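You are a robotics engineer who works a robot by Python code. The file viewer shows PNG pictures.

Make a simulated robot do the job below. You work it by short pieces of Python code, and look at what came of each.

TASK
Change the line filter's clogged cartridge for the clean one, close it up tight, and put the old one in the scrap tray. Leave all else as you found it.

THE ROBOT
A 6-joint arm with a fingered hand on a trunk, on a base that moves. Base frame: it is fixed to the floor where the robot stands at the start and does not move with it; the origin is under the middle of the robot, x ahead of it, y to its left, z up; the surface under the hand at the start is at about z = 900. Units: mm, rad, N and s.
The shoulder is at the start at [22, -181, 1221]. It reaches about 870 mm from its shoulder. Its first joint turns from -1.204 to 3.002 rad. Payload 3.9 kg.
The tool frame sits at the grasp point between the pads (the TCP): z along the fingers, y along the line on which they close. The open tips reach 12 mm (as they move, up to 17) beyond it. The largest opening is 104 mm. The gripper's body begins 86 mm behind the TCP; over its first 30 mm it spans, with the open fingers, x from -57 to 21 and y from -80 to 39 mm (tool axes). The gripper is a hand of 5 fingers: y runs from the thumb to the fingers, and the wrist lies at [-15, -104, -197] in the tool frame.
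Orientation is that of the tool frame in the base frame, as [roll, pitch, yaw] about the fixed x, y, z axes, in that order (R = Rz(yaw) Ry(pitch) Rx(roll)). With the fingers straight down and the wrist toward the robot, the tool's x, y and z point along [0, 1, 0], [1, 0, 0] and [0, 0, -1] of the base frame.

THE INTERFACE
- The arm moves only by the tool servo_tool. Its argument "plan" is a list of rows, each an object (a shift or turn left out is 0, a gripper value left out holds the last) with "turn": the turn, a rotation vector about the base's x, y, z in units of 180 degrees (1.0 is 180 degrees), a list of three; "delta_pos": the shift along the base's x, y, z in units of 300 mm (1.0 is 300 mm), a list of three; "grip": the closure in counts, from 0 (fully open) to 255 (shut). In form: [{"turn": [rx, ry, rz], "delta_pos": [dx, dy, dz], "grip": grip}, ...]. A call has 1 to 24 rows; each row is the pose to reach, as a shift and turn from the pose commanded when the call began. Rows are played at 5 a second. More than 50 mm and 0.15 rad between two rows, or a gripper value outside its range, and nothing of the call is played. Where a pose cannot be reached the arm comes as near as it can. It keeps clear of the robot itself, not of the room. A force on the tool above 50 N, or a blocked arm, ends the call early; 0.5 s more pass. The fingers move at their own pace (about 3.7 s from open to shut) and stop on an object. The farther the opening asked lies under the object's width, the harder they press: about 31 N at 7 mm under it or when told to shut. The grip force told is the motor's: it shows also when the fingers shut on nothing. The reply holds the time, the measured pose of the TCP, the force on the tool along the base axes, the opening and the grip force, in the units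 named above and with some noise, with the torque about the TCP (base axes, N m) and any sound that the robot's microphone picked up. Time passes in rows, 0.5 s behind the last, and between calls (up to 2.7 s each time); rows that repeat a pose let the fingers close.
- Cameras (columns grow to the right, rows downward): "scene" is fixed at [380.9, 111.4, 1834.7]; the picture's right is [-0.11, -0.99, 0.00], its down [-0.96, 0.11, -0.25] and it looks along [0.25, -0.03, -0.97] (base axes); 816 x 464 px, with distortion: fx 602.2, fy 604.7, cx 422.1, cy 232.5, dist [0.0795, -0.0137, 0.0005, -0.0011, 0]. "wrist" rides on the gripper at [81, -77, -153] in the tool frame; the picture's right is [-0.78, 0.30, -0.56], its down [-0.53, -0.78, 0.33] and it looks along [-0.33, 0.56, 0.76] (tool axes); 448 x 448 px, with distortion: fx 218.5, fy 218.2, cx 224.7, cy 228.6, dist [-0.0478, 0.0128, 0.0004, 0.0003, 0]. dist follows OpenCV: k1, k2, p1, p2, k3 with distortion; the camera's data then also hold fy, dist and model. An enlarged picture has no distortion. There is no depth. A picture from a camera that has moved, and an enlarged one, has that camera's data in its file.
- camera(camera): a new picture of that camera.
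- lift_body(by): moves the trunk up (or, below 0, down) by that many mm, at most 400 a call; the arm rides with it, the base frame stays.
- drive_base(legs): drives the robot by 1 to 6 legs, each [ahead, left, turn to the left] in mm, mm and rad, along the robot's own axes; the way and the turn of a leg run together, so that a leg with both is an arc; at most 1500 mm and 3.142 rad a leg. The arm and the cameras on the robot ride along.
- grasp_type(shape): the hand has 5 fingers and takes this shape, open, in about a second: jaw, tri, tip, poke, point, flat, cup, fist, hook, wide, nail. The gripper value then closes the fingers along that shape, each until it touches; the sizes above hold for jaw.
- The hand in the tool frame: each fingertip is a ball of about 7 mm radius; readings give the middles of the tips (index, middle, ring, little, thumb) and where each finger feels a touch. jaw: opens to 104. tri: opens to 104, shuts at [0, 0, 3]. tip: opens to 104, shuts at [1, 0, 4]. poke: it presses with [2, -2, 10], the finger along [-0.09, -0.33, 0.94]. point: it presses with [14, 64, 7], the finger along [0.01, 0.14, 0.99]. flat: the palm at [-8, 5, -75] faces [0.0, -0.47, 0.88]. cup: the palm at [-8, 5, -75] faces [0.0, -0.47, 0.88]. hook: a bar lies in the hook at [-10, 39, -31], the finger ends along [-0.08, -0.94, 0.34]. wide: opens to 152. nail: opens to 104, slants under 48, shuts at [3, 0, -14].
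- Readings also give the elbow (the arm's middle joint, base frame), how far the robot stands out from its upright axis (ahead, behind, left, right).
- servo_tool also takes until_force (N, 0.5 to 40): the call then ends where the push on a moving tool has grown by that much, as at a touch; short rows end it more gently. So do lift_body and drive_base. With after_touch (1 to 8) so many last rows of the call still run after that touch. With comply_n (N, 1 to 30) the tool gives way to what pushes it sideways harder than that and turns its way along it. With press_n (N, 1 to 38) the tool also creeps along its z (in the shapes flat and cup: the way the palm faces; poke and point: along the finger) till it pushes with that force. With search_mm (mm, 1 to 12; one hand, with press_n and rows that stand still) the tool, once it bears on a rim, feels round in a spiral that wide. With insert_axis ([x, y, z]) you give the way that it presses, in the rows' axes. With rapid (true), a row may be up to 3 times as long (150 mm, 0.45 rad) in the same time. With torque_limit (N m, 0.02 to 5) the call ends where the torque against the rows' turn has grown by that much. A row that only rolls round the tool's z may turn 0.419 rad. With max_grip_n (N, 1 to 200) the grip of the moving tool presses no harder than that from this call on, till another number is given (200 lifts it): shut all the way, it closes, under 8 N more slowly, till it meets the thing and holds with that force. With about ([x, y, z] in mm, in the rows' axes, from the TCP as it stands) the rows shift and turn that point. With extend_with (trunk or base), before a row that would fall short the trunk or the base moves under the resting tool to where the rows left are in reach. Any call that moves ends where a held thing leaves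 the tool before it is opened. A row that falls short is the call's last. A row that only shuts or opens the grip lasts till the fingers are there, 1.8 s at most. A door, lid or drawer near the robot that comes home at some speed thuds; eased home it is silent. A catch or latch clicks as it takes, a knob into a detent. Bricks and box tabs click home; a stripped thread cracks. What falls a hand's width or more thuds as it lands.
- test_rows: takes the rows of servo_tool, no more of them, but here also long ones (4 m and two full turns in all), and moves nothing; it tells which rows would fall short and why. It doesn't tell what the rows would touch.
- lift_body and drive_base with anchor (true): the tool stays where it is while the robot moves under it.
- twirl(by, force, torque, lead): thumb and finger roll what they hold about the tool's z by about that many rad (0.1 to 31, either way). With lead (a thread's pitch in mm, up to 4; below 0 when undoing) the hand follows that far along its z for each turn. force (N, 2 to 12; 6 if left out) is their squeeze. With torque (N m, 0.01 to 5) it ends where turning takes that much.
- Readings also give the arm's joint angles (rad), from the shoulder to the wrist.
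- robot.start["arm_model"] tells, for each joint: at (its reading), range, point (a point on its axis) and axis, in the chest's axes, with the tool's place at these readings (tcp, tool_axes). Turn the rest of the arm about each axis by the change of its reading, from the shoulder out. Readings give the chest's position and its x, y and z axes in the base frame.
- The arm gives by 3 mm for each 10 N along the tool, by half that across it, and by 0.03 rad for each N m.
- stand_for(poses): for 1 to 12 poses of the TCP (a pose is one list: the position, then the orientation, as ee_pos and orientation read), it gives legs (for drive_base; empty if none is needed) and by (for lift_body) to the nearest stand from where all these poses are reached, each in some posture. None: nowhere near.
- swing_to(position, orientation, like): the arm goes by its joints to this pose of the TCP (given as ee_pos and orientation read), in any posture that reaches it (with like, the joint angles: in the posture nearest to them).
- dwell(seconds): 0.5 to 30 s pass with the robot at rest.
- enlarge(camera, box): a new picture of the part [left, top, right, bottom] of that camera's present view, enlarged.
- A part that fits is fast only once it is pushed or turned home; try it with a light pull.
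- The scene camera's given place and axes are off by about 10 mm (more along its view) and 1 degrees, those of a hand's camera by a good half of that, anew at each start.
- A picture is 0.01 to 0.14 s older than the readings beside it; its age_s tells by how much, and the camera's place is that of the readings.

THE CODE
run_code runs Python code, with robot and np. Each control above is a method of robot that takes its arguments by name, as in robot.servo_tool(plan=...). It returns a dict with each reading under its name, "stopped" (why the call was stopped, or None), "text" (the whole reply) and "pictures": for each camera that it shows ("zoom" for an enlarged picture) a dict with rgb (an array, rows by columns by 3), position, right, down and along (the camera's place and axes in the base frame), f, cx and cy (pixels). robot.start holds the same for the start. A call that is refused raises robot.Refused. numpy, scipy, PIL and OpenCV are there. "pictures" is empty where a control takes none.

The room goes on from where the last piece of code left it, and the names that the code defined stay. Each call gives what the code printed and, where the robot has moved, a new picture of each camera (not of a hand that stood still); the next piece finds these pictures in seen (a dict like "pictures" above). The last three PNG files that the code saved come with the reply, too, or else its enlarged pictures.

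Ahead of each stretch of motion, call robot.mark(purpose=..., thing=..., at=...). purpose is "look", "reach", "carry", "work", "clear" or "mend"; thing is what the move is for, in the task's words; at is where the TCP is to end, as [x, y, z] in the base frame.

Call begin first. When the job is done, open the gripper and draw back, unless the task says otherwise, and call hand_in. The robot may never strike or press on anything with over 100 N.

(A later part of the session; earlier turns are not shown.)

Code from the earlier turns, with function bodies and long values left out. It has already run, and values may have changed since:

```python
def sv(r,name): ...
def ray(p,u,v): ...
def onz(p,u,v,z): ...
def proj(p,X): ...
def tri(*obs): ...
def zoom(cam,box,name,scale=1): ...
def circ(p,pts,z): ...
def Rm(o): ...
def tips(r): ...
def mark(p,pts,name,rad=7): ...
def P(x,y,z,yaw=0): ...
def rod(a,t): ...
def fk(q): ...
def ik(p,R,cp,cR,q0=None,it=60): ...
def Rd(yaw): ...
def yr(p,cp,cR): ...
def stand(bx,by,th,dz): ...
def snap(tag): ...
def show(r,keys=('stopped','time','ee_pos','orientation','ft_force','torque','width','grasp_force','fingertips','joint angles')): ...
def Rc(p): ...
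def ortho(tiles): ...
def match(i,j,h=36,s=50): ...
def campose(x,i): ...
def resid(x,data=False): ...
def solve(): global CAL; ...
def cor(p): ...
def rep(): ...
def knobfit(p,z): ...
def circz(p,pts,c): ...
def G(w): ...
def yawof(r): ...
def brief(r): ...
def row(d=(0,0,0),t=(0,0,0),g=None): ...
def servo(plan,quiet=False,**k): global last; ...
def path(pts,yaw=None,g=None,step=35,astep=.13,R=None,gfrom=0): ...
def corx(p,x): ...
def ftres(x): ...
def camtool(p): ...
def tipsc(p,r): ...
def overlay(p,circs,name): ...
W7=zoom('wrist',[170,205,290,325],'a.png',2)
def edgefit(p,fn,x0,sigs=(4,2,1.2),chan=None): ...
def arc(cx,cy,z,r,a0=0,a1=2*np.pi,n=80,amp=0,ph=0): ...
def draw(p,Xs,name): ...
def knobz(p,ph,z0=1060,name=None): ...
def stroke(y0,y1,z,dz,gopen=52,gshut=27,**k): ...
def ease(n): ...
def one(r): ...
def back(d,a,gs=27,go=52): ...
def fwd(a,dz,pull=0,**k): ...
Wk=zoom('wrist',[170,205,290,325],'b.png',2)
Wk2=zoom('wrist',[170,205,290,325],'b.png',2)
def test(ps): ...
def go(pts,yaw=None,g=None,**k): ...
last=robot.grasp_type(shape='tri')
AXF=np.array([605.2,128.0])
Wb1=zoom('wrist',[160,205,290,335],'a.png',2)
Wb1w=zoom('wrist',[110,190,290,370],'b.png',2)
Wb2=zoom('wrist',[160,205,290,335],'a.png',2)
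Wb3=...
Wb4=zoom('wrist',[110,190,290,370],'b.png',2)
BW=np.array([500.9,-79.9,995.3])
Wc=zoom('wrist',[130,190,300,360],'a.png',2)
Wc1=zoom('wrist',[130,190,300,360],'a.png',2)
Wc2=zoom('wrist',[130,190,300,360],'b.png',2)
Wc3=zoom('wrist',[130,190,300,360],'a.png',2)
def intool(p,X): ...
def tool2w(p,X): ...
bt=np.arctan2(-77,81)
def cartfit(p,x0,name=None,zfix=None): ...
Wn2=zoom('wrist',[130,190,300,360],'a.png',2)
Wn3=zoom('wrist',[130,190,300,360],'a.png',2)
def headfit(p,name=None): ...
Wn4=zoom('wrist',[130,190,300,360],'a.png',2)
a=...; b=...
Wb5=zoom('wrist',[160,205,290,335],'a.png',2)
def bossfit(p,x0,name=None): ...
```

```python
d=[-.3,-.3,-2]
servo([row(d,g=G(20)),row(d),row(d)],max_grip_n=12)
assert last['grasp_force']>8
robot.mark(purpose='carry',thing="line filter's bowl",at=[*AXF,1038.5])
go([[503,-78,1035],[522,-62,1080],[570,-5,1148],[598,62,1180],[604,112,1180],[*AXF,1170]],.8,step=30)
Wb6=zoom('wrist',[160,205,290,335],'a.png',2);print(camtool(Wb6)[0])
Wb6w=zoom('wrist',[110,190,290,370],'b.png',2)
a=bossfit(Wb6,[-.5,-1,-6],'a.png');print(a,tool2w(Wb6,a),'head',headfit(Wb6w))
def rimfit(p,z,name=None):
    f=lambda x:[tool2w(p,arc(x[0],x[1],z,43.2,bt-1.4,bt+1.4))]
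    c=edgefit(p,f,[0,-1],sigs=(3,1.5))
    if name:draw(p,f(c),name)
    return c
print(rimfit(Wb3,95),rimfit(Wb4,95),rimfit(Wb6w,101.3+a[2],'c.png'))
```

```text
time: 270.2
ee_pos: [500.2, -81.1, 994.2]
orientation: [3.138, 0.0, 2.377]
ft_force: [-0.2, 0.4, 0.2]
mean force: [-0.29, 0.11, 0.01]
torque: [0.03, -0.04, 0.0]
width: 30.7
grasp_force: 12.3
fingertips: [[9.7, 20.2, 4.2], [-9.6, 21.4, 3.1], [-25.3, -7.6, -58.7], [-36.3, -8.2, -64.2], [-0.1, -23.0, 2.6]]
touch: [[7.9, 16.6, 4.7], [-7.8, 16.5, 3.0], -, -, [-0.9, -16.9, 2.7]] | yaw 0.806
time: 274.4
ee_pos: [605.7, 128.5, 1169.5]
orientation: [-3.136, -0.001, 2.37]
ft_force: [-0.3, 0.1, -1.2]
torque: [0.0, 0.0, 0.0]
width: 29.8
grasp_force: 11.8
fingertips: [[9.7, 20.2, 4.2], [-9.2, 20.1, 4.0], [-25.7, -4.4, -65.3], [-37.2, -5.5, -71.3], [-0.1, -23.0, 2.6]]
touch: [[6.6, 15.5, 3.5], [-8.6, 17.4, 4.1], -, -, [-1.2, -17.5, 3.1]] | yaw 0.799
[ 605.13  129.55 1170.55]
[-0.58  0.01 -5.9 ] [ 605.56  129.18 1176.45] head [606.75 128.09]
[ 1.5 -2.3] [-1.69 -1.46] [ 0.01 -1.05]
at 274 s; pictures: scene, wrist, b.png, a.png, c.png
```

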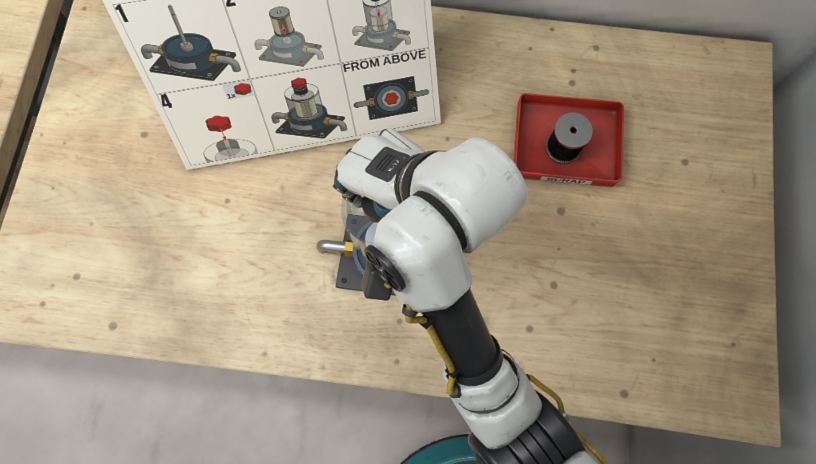

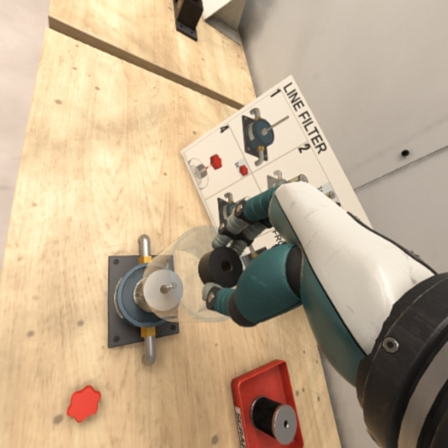

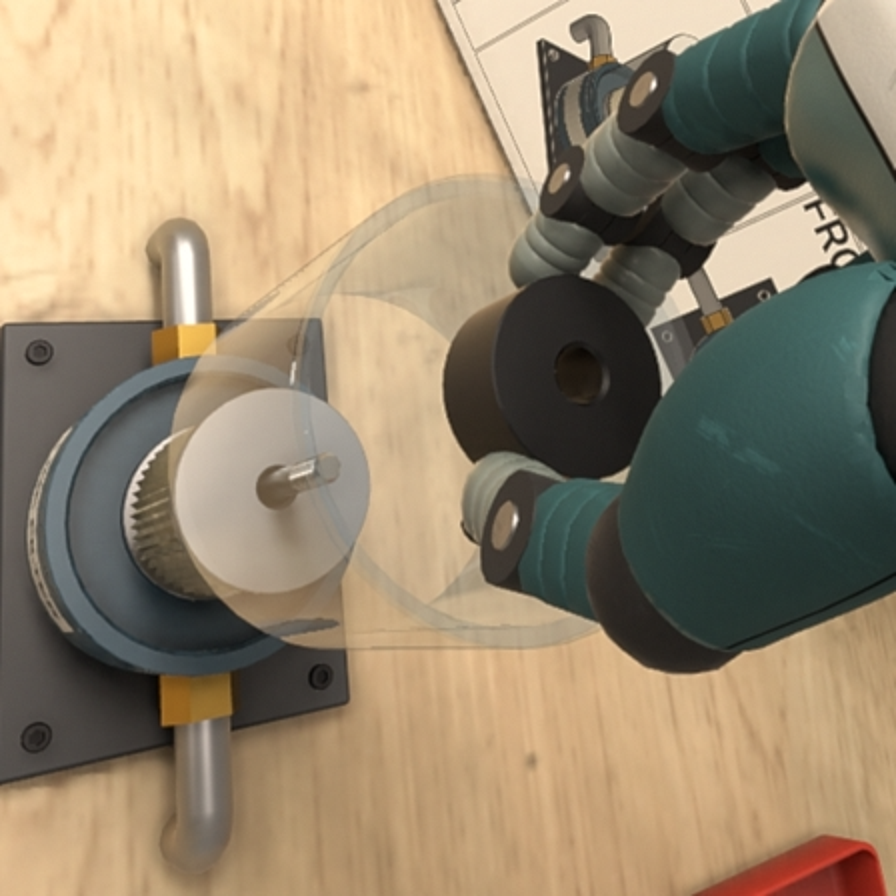

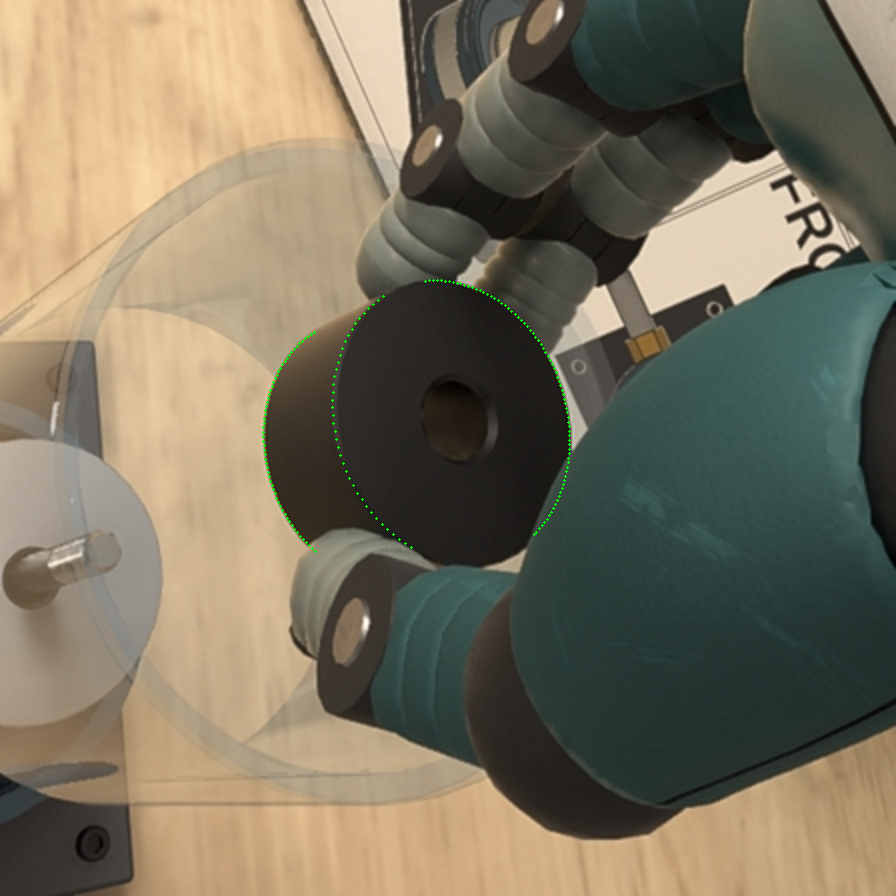

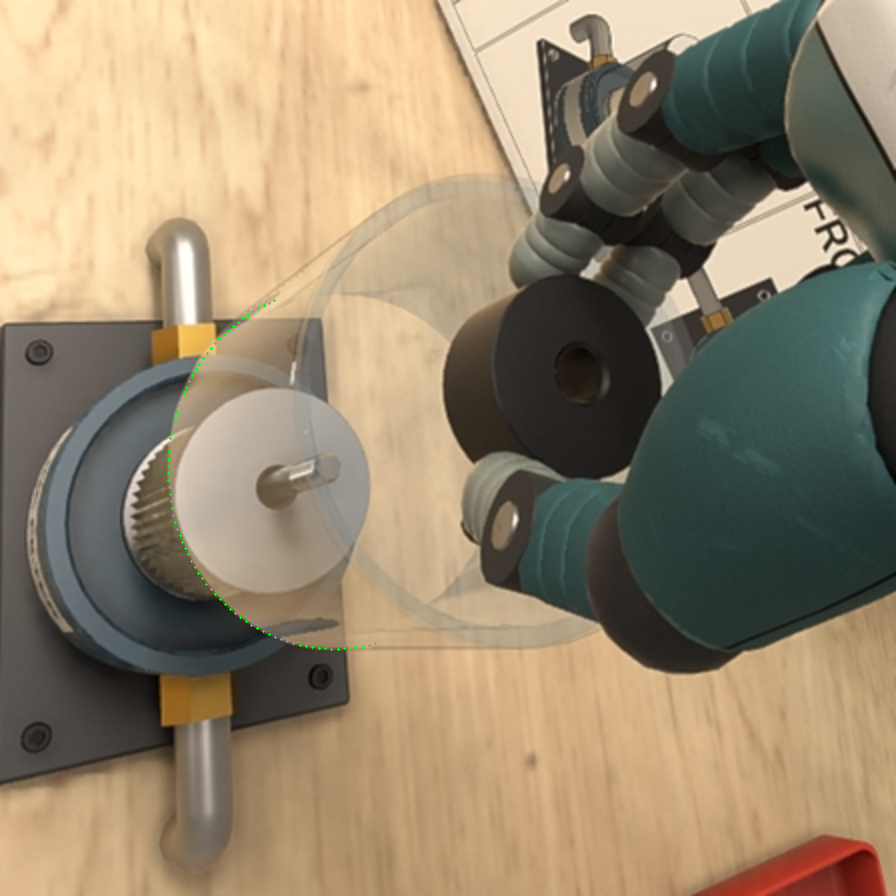

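```python
servo([row([-1,-.6,-z]) for z in ease(8)*88])
Wb7=zoom('wrist',[160,205,290,335],'a.png',2);print(camtool(Wb7)[0])
Wb7w=zoom('wrist',[110,190,290,370],'b.png',2)
a=bossfit(Wb7,[-.5,-0,-6]);print(a,tool2w(Wb7,a),'head',headfit(Wb7w))
overlay(Wb7,[(*tool2w(Wb7,a)[:2],1015,6.2),(*tool2w(Wb7,a)[:2],1015,28.7),(*tool2w(Wb7,a)[:2],1036,4)],'a.png')
```

```text
time: 276.3
ee_pos: [604.3, 126.0, 1083.0]
orientation: [-3.136, -0.001, 2.37]
ft_force: [-0.3, 0.5, -0.9]
torque: [-0.01, 0.01, -0.02]
width: 29.8
grasp_force: 11.9
fingertips: [[9.7, 20.2, 4.2], [-9.2, 20.1, 4.0], [-25.7, -4.4, -65.3], [-37.2, -5.5, -71.3], [-0.1, -23.0, 2.6]]
touch: [[6.9, 16.3, 3.4], [-7.6, 17.1, 3.9], -, -, [-1.0, -18.0, 3.4]] | yaw 0.799
[ 604.23  127.12 1082.15]
[-0.49 -0.09 -6.07] [ 604.54  126.73 1088.22] head [606.32 127.69]
at 276 s; pictures: scene, wrist, b.png, a.png
```

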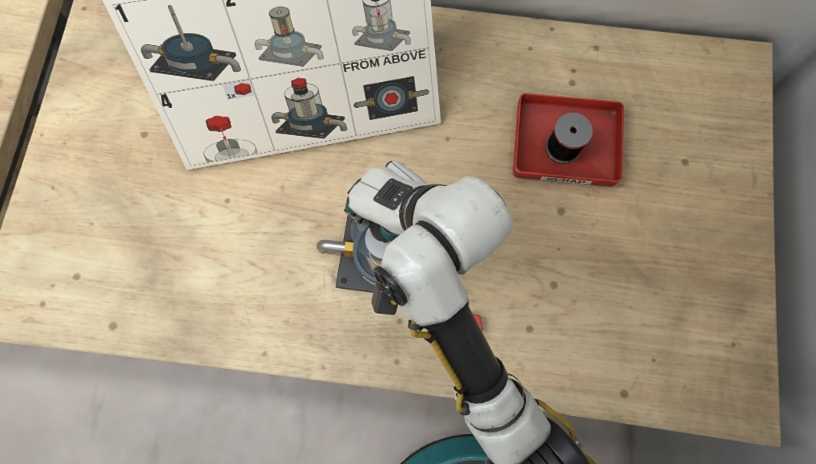

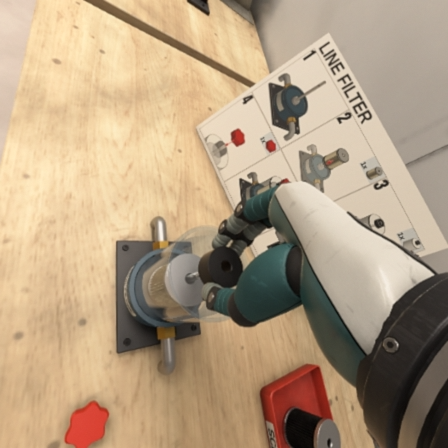

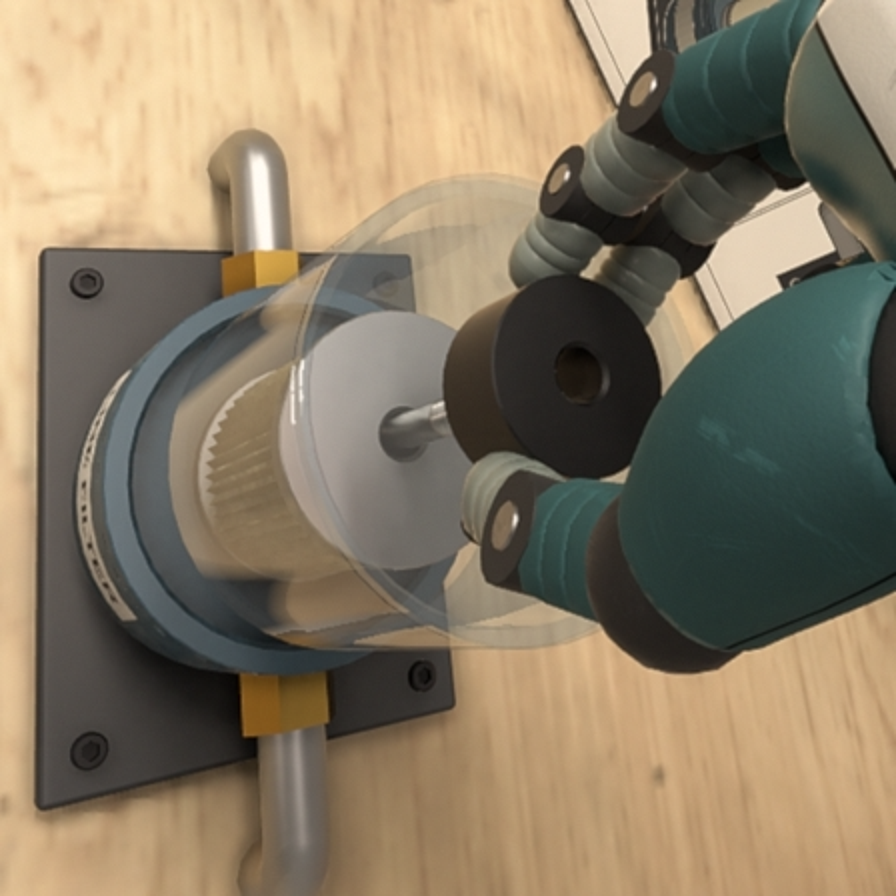

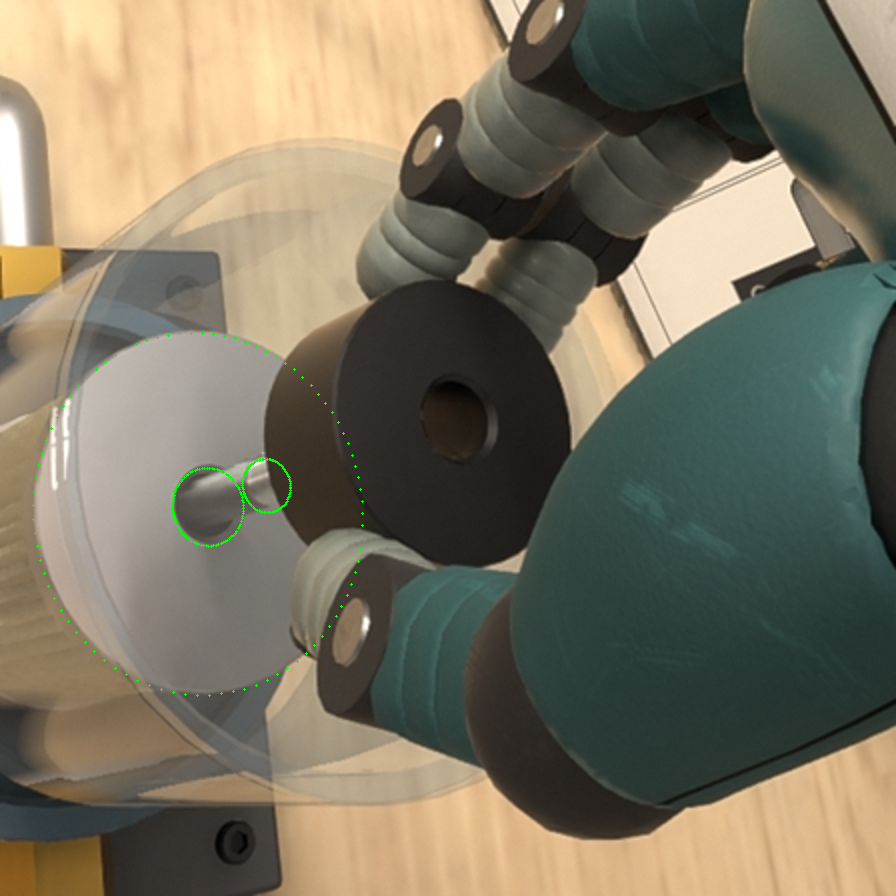

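```python
servo([row([.2,.9,-z]) for z in (3,6,9,12,15,18,22,26,30,34,37,40,42,44,46,48,50,52)],until_force=7)
Wb8=zoom('wrist',[160,205,290,335],'a.png',2);print(camtool(Wb8)[0])
Wb8w=zoom('wrist',[110,190,290,370],'b.png',2)
a=bossfit(Wb8,[-.5,-0,-6]);print(a,tool2w(Wb8,a),'head',headfit(Wb8w))
```

```text
time: 280.5
ee_pos: [604.1, 128.2, 1038.4]
orientation: [-3.136, -0.001, 2.37]
ft_force: [0.4, 0.4, 0.3]
torque: [-0.01, 0.0, -0.03]
width: 30.3
grasp_force: 12.2
fingertips: [[8.9, 19.3, 4.0], [-7.9, 20.4, 3.6], [-25.7, -4.4, -65.3], [-37.2, -5.5, -71.3], [-0.1, -23.0, 2.6]]
touch: [[6.7, 15.4, 2.3], [-7.0, 16.2, 2.9], -, -, [-0.6, -16.9, 2.2]]
stopped in row 18: the force on the tool changed by as much as was asked; the commanded pose now lies on the row's line, as far along as the tool got | yaw 0.799
[ 604.87  129.13 1038.78]
[-0.39 -0.48 -6.95] [ 604.84  128.54 1045.73] head [606.51 128.9 ]
at 281 s; pictures: scene, wrist, a.png, b.png
```

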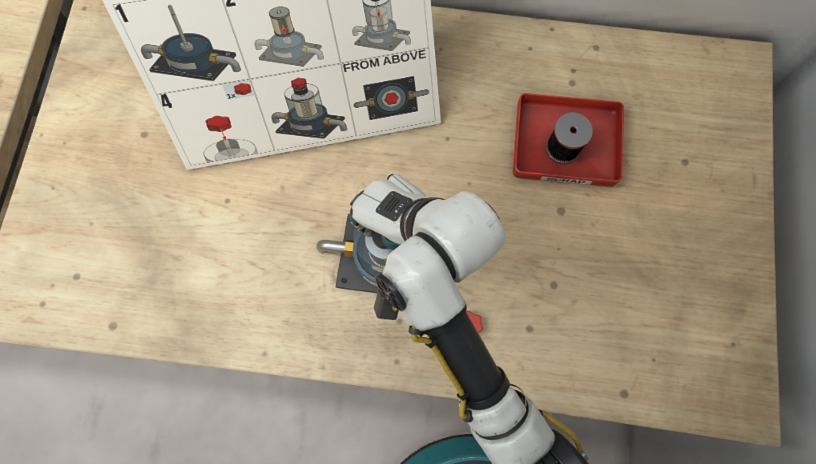

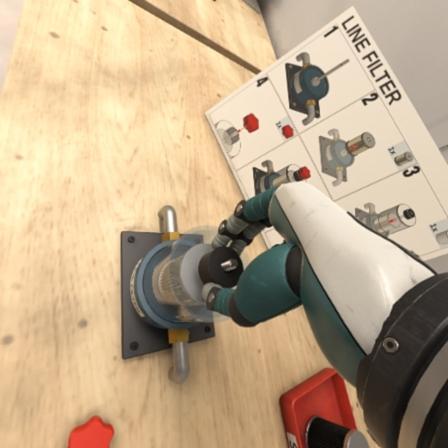

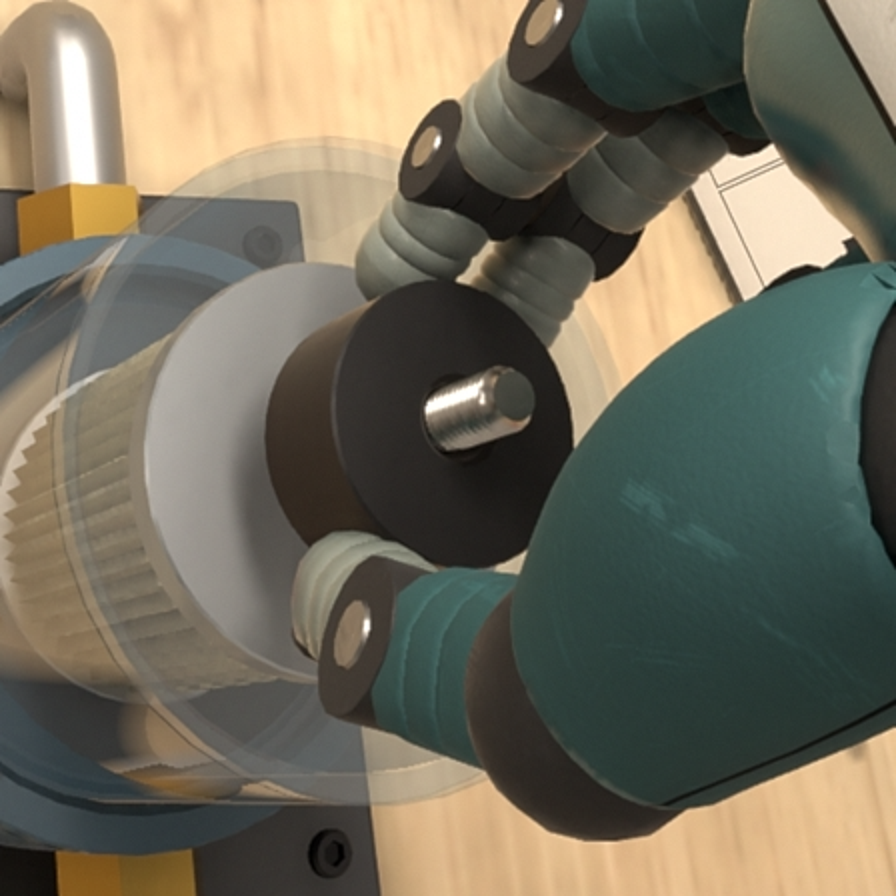

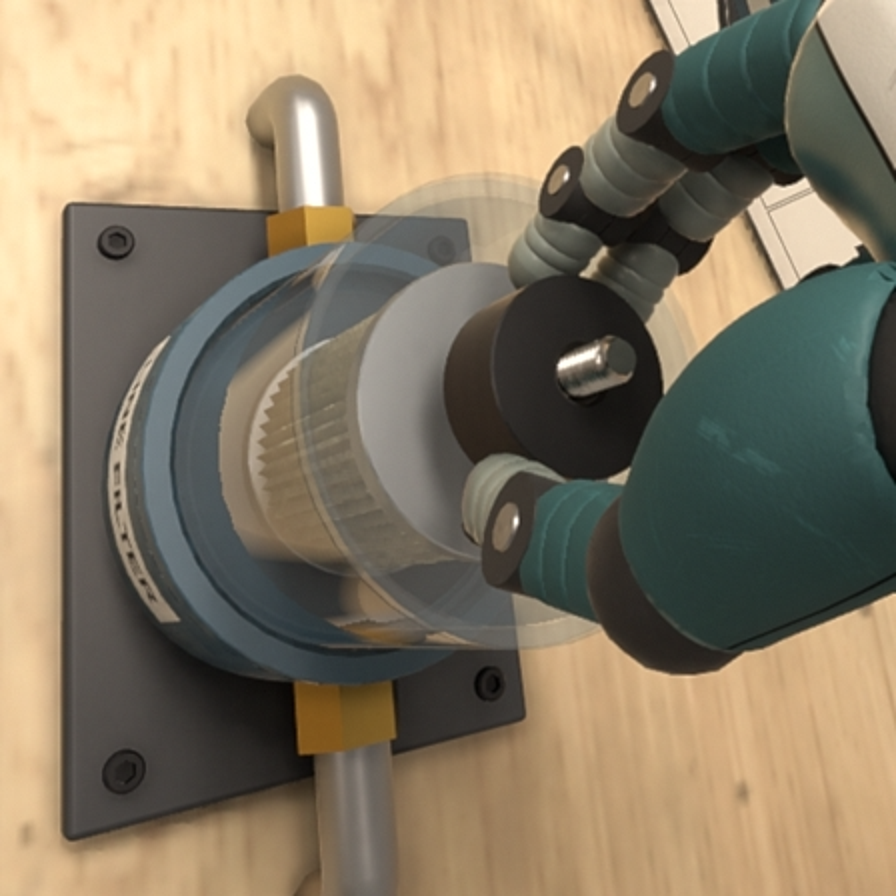

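```python
robot.mark(purpose='clear',thing="line filter's bowl",at=[*AXF,1078])
servo([row(g=G(58)),row([0,0,12]),row([0,-2,38])],quiet=True)
kf=knobfit(cor(Wb4),914);print(kf)
KN=np.array([*kf[0][:2],916.5])
robot.mark(purpose='reach',thing="line filter's knob",at=list(KN))
go([[585,98,1085],[535,48,1055],[495,20,990],[*KN[:2],950],[*KN[:2],922]],.8,G(60),step=30)
Wk5=zoom('wrist',[170,205,290,325],'a.png',2);print(camtool(Wk5)[0])
zoom('wrist',[215,45,385,215],'b.png',2)
S_b=zoom('scene',[345,200,430,290],'c.png',2)
print(knobfit(cor(Wk5),913))
```

```text
(array([484.  ,  15.24,  20.37]), np.float64(1.5468812061233428), 'valley', np.float64(0.5297584432839645))
time: 286.0
ee_pos: [484.5, 16.0, 919.8]
orientation: [-3.138, -0.001, 2.37]
ft_force: [0.5, 0.7, 0.9]
torque: [0.0, -0.03, -0.01]
width: 58.8
grasp_force: 0.0
fingertips: [[9.6, 36.8, 3.4], [-9.6, 36.4, 3.4], [-25.1, -6.9, -55.4], [-35.2, -7.9, -61.2], [0.2, -37.5, 3.0]] | yaw 0.799
[483.68  16.45 919.87]
(array([484.88,  16.19,  20.53]), np.float64(1.8016887920982028), 'valley', np.float64(0.5350343324681873))
at 286 s; pictures: scene, wrist, a.png, b.png, c.png
```

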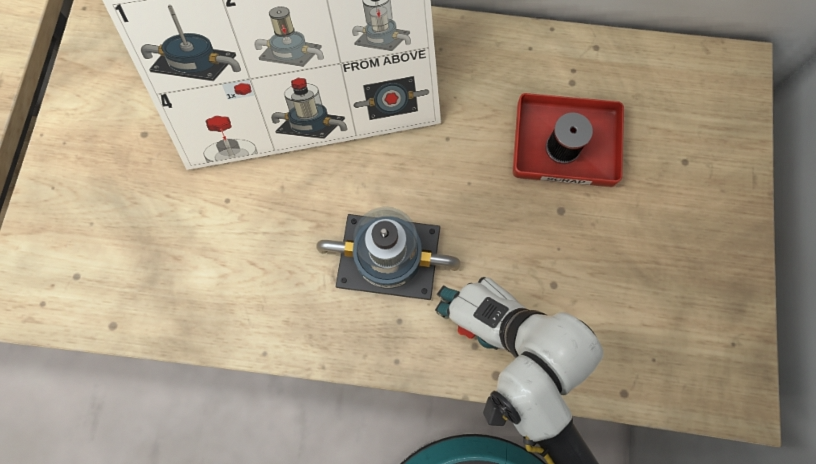

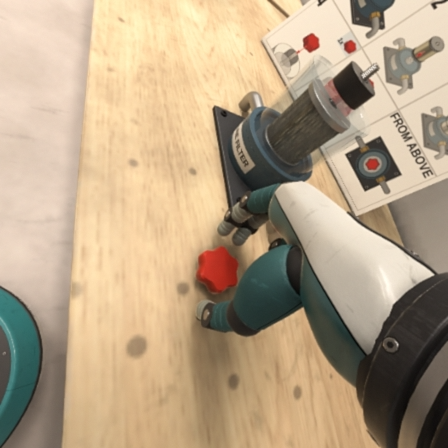

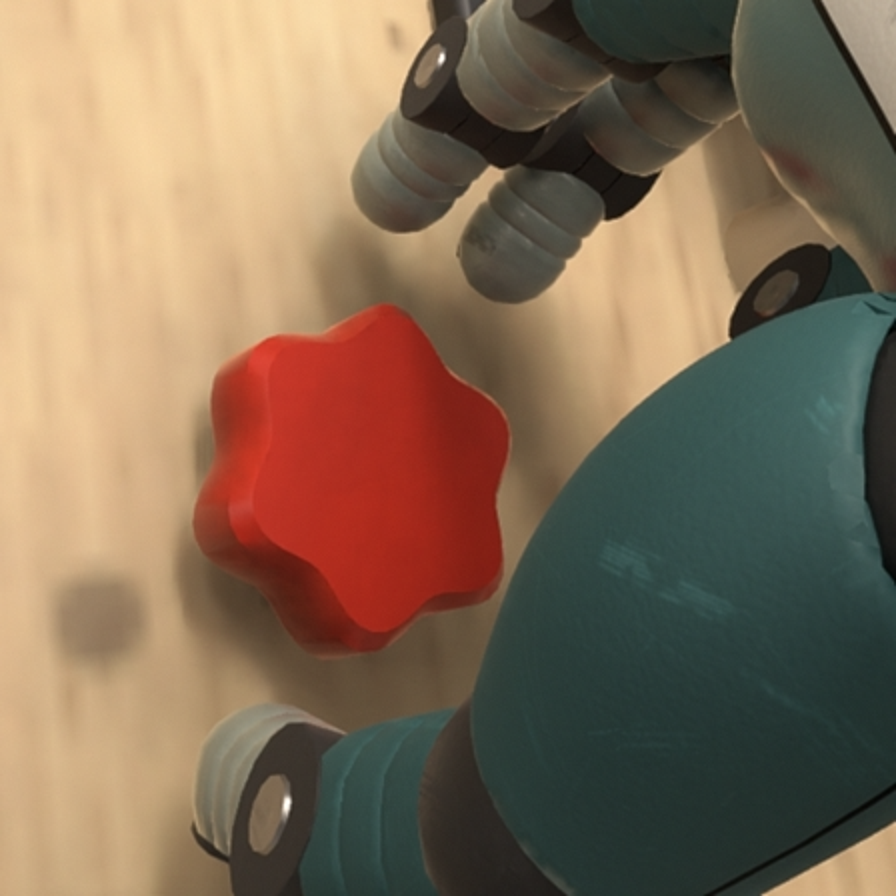

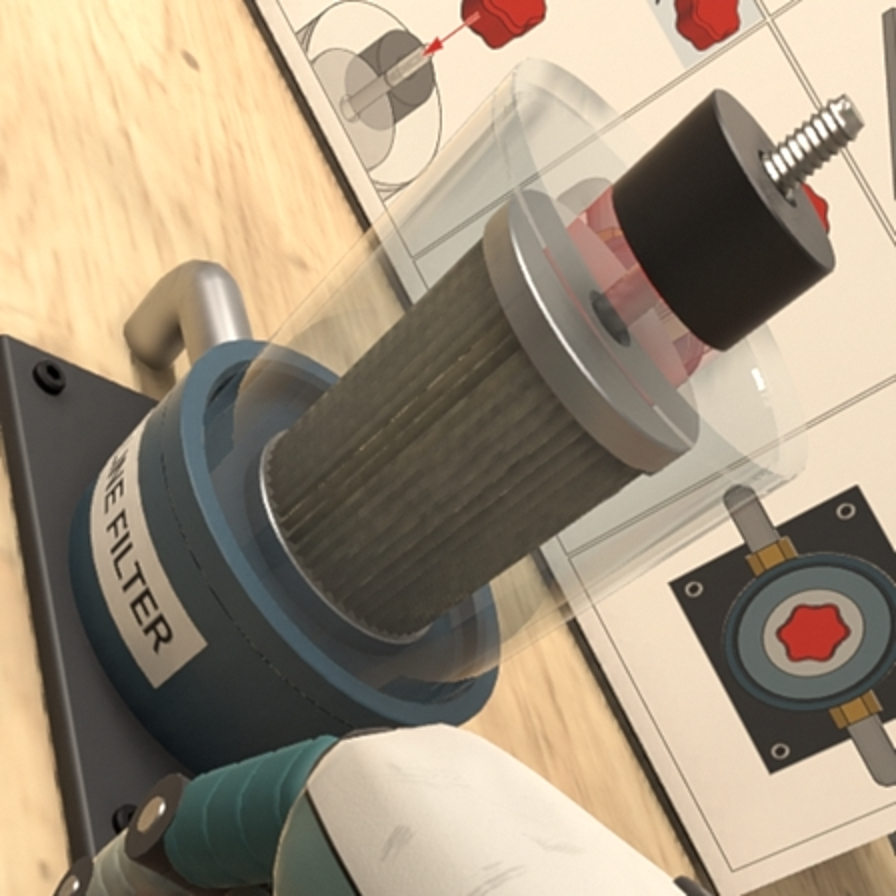

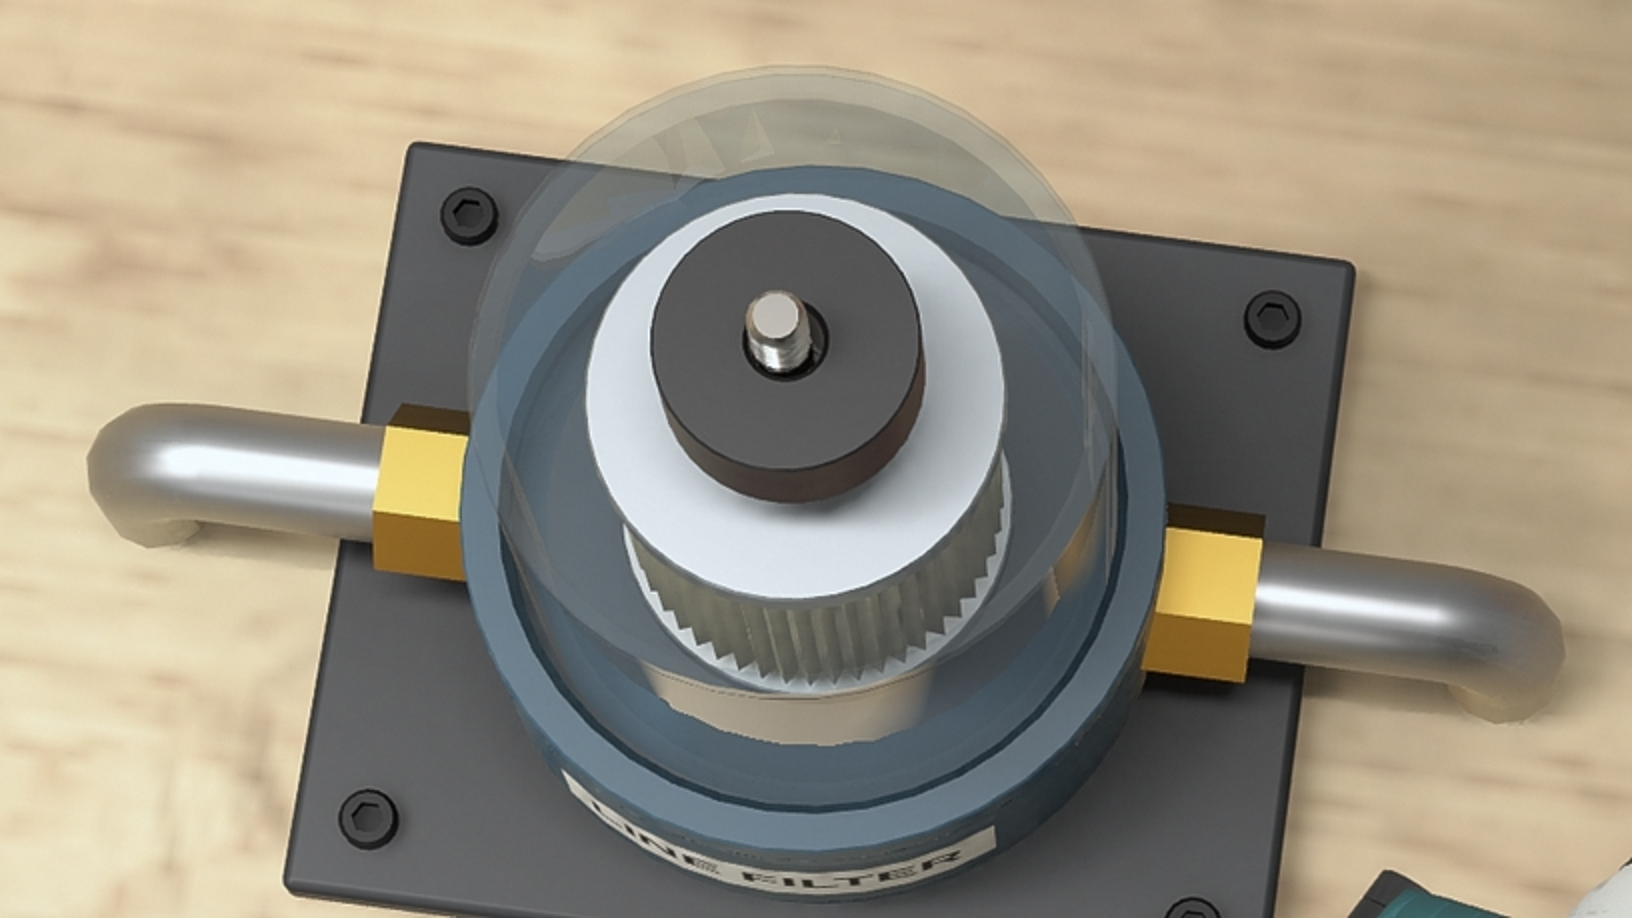

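```python
d=np.array([.3,0,-5.]);t=np.array([0,0,-.26])
servo([row(d*.5,t*.5),row(d,t),row(d,t),row(d,t,g=G(24)),row(d,t)],max_grip_n=10)
Wk6=zoom('wrist',[170,205,290,325],'b.png',2);print(camtool(Wk6)[0])
assert last['grasp_force']>6
robot.mark(purpose='carry',thing="line filter's knob",at=[*AXF,1064])
go([[488,15,950],[530,10,1005],[590,25,1075],[610,80,1106],[605,122,1104],[604.6,128,1096]],2.1,step=28)
Wk7=zoom('wrist',[170,205,290,325],'a.png',2);print(camtool(Wk7)[0])
S_k=zoom('scene',[350,200,425,260],'c.png',1)
```

```text
time: 287.4
ee_pos: [485.9, 14.3, 916.0]
orientation: [3.14, 0.0, 2.156]
ft_force: [0.4, -0.3, 0.4]
mean force: [0.16, 0.27, 0.03]
torque: [-0.02, 0.03, 0.03]
width: 37.0
grasp_force: 10.3
fingertips: [[9.4, 25.6, 3.8], [-8.8, 23.3, 3.4], [-25.1, -6.9, -55.4], [-36.4, -8.4, -63.4], [0.3, -26.1, 3.5]]
touch: [[8.7, 18.7, 3.6], [-7.2, 18.8, 2.8], -, -, [0.2, -20.6, 2.0]] | yaw 0.585
[485.41  15.83 915.54]
Traceback (most recent call last):
  File "code53", line 6, in <module>
    go([[488,15,950],[530,10,1005],[590,25,1075],[610,80,1106],[605,122,1104],[604.6,128,1096]],2.1,step=28)
    ~~^^^^^^^^^^^^^^^^^^^^^^^^^^^^^^^^^^^^^^^^^^^^^^^^^^^^^^^^^^^^^^^^^^^^^^^^^^^^^^^^^^^^^^^^^^^^^^^^^^^^^^
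  File "code33", line 5, in go
    if not t.startswith('every'): raise Exception(t)
                                  ^^^^^^^^^^^^^^^^^^
Exception: would fall short: row 14, 15, 16 (row 14: joint 5 at its end (1 is at the shoulder); short by 16.0 mm and 0.087 rad; another posture of the arm reaches the last pose; with extend_with the robot looks for a place from which the rows are in reach)
at 287 s; pictures: scene, wrist, b.png
```

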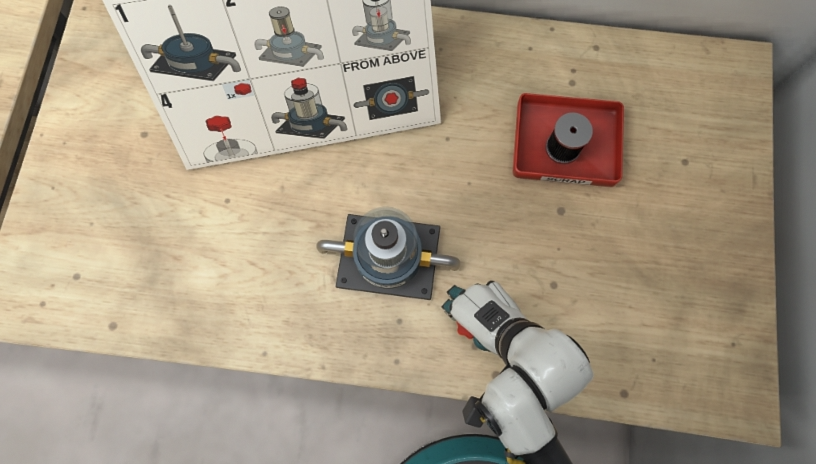

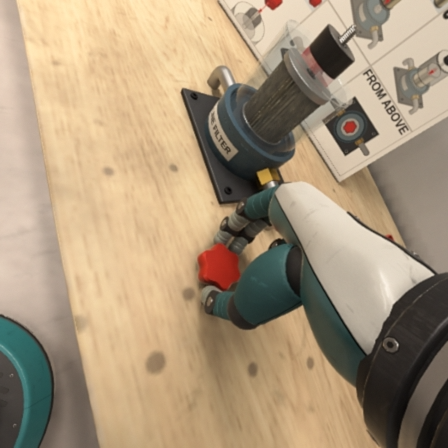

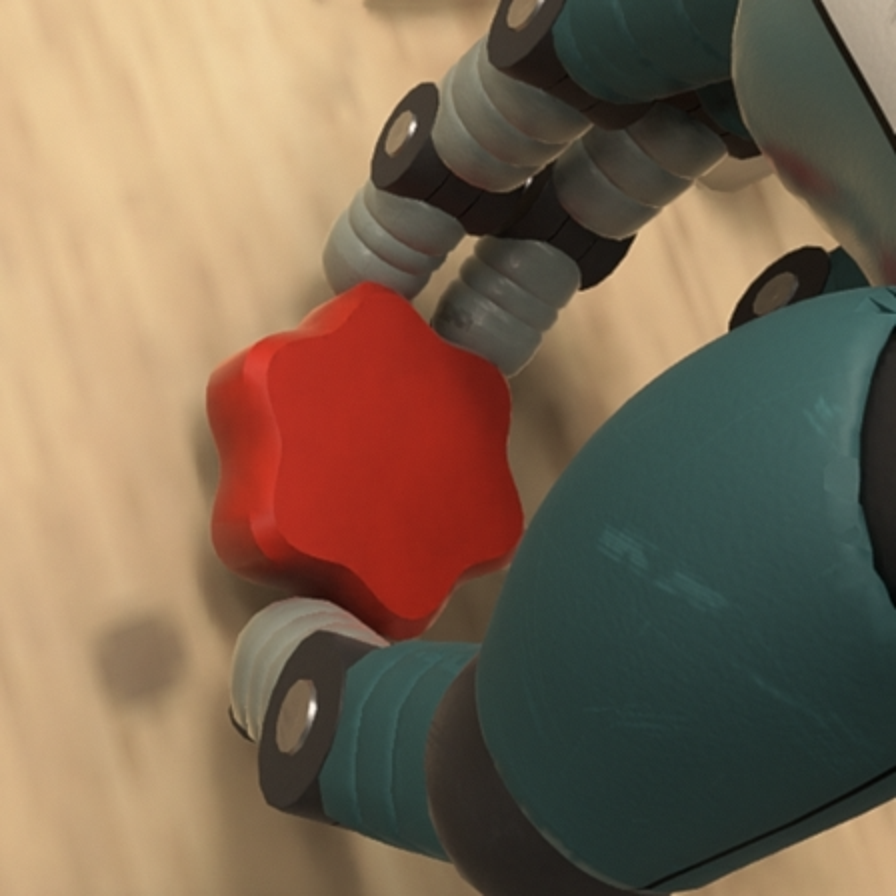

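```python
go([[488,15,950],[530,12,1005],[588,30,1068],[610,80,1094],[605,120,1094],[604.6,128,1090]],1.85,step=28)
Wk7=zoom('wrist',[170,205,290,325],'a.png',2);print(camtool(Wk7)[0])
S_k=zoom('scene',[350,200,425,260],'c.png',1)
red=lambda im:np.clip((im[...,0]+5)/(im[...,1]+5),1,2.2)
def knobtool(p,x0,name=None):
    f=lambda x:[tool2w(p,arc(x[0],x[1],x[2],18.3,bt+1.9,bt+4.3,100,1.7,x[3]/20)),tool2w(p,arc(x[0],x[1],x[2]+11,19.3,bt-.7,bt+1.1,70,1.7,x[3]/20))]
    a=edgefit(p,f,x0,sigs=(6,3,1.3),chan=red)
    if name:draw(p,f(a),name)
    return a
print('table',knobtool(Wk6,[0,-1,-3,20*np.pi/2]))
print('on rod earlier',knobtool(W7,[0,-1,-4,20*(np.pi/2+.12)]),intool(W7,[*knobz(W7,.7)[0],1022]),intool(W7,[604.8,128.6,1057]))
a=knobtool(Wk7,[0,-1,-3,20*np.pi/2],'b.png');print(a,tool2w(Wk7,a[:3]))
c=tool2w(Wk7,a[:3])[:2]
overlay(Wk7,[(*c,1045,17.5),(*c,1045,4),(*c,1027,17.5)],'a.png')
```

```text
time: 290.9
ee_pos: [603.7, 129.4, 1090.0]
orientation: [-3.137, 0.002, -2.864]
ft_force: [0.6, 0.1, 0.0]
torque: [0.02, 0.01, 0.02]
width: 35.1
grasp_force: 9.7
fingertips: [[9.1, 24.0, 4.3], [-8.8, 23.3, 3.4], [-25.0, -4.2, -66.0], [-37.3, -7.1, -70.9], [-0.9, -25.3, 3.4]]
touch: [[8.2, 18.2, 4.9], [-6.9, 18.3, 2.4], -, -, [0.2, -19.7, 3.4]] | yaw 1.848
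[ 603.45  127.98 1089.34]
table [-1.33  2.34  1.66 32.87]
on rod earlier [ 0.24  0.13 -4.09 33.85] [-0.2  -0.03 33.57] [ 1.1  -1.1  -1.43]
[-1.15  1.53  1.03 32.18] [ 604.14  129.76 1088.3 ]
at 291 s; pictures: scene, wrist, c.png, b.png, a.png
```

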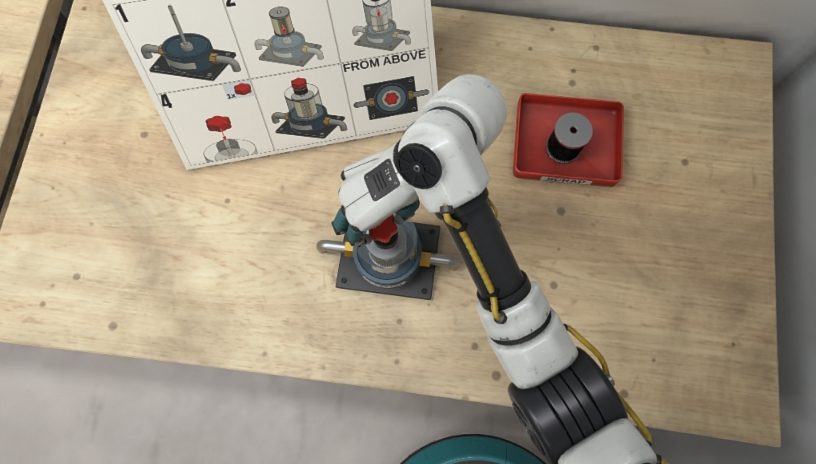

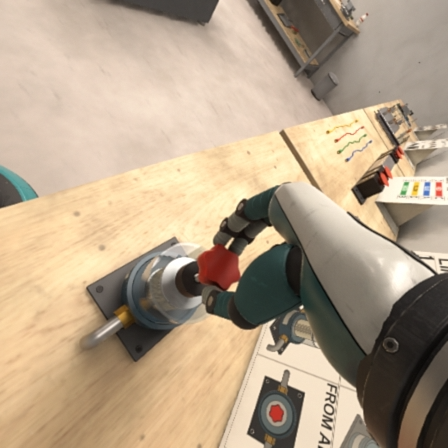

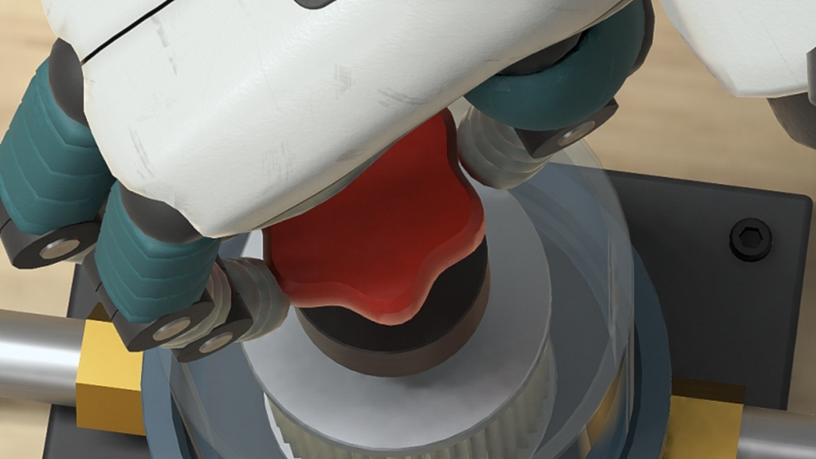

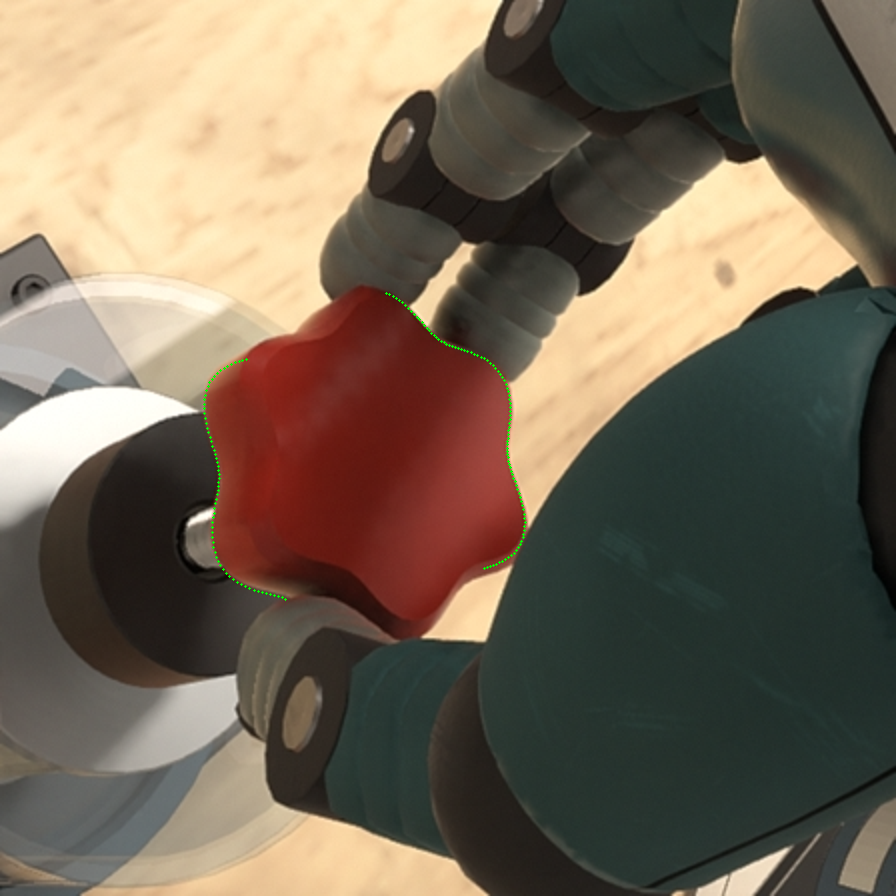

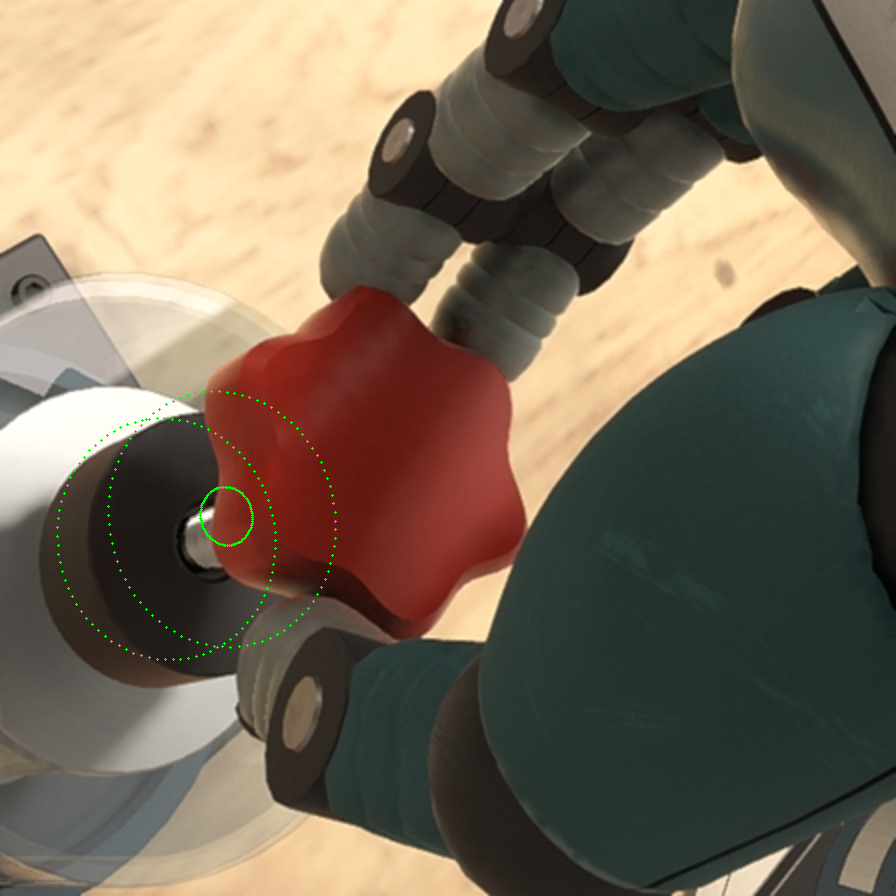

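```python
def bossw(p,name=None):
    b=np.arctan2(*(p['position'][:2]-AXF)[::-1])
    f=lambda x:[arc(x[0],x[1],1027,17.5,b-1.3,b+1.3),arc(x[0],x[1],1045,17.5,b-1.7,b+1.7)]
    c=edgefit(p,f,AXF,sigs=(6,3,1.3))
    if name:draw(p,f(c),name)
    return c
cb=bossw(Wk7,'a.png');print('boss',cb,'in tool',intool(Wk7,[*cb,1050]),'knob world',tool2w(Wk7,[.1,.1,10]))
print('earlier lift: boss in tool',intool(Wk2,[*bossw(Wk2),1050]),knobtool(Wk2,[1,0,-4,20*(np.pi/2+.3)]))
print('on rod: boss in tool',intool(Wk,[*bossw(Wk),1050]),knobtool(Wk,[1,0,-4,20*(np.pi/2+.3)]))
cs=bossw(S_k);print('scene boss',cs,'rod',onz(cor(S_b),776,316,1057))
f=lambda x:[arc(x[0],x[1],1091.2-11,19.3,np.pi-1.3,np.pi+1.5,100,1.7,x[2]/20)]
k=edgefit(S_k,f,[604,129,20*1.8],sigs=(6,3,1.3),chan=red);draw(S_k,f(k),'b.png');print('scene knob',k)
```

```text
boss [604.38 125.24] in tool [-0.05 -2.7  39.35] knob world [ 603.36  128.01 1079.34]
earlier lift: boss in tool [ 1.52 -2.54 36.95] [-1.71  2.72  3.28 36.55]
on rod: boss in tool [ 1.41  2.84 12.24] [-0.12  1.42 -0.84 37.38]
scene boss [604.36 127.2 ] rod [ 604.88  127.93 1057.  ]
scene knob [604.93 129.11  35.23]
at 291 s; pictures: a.png, b.png
```

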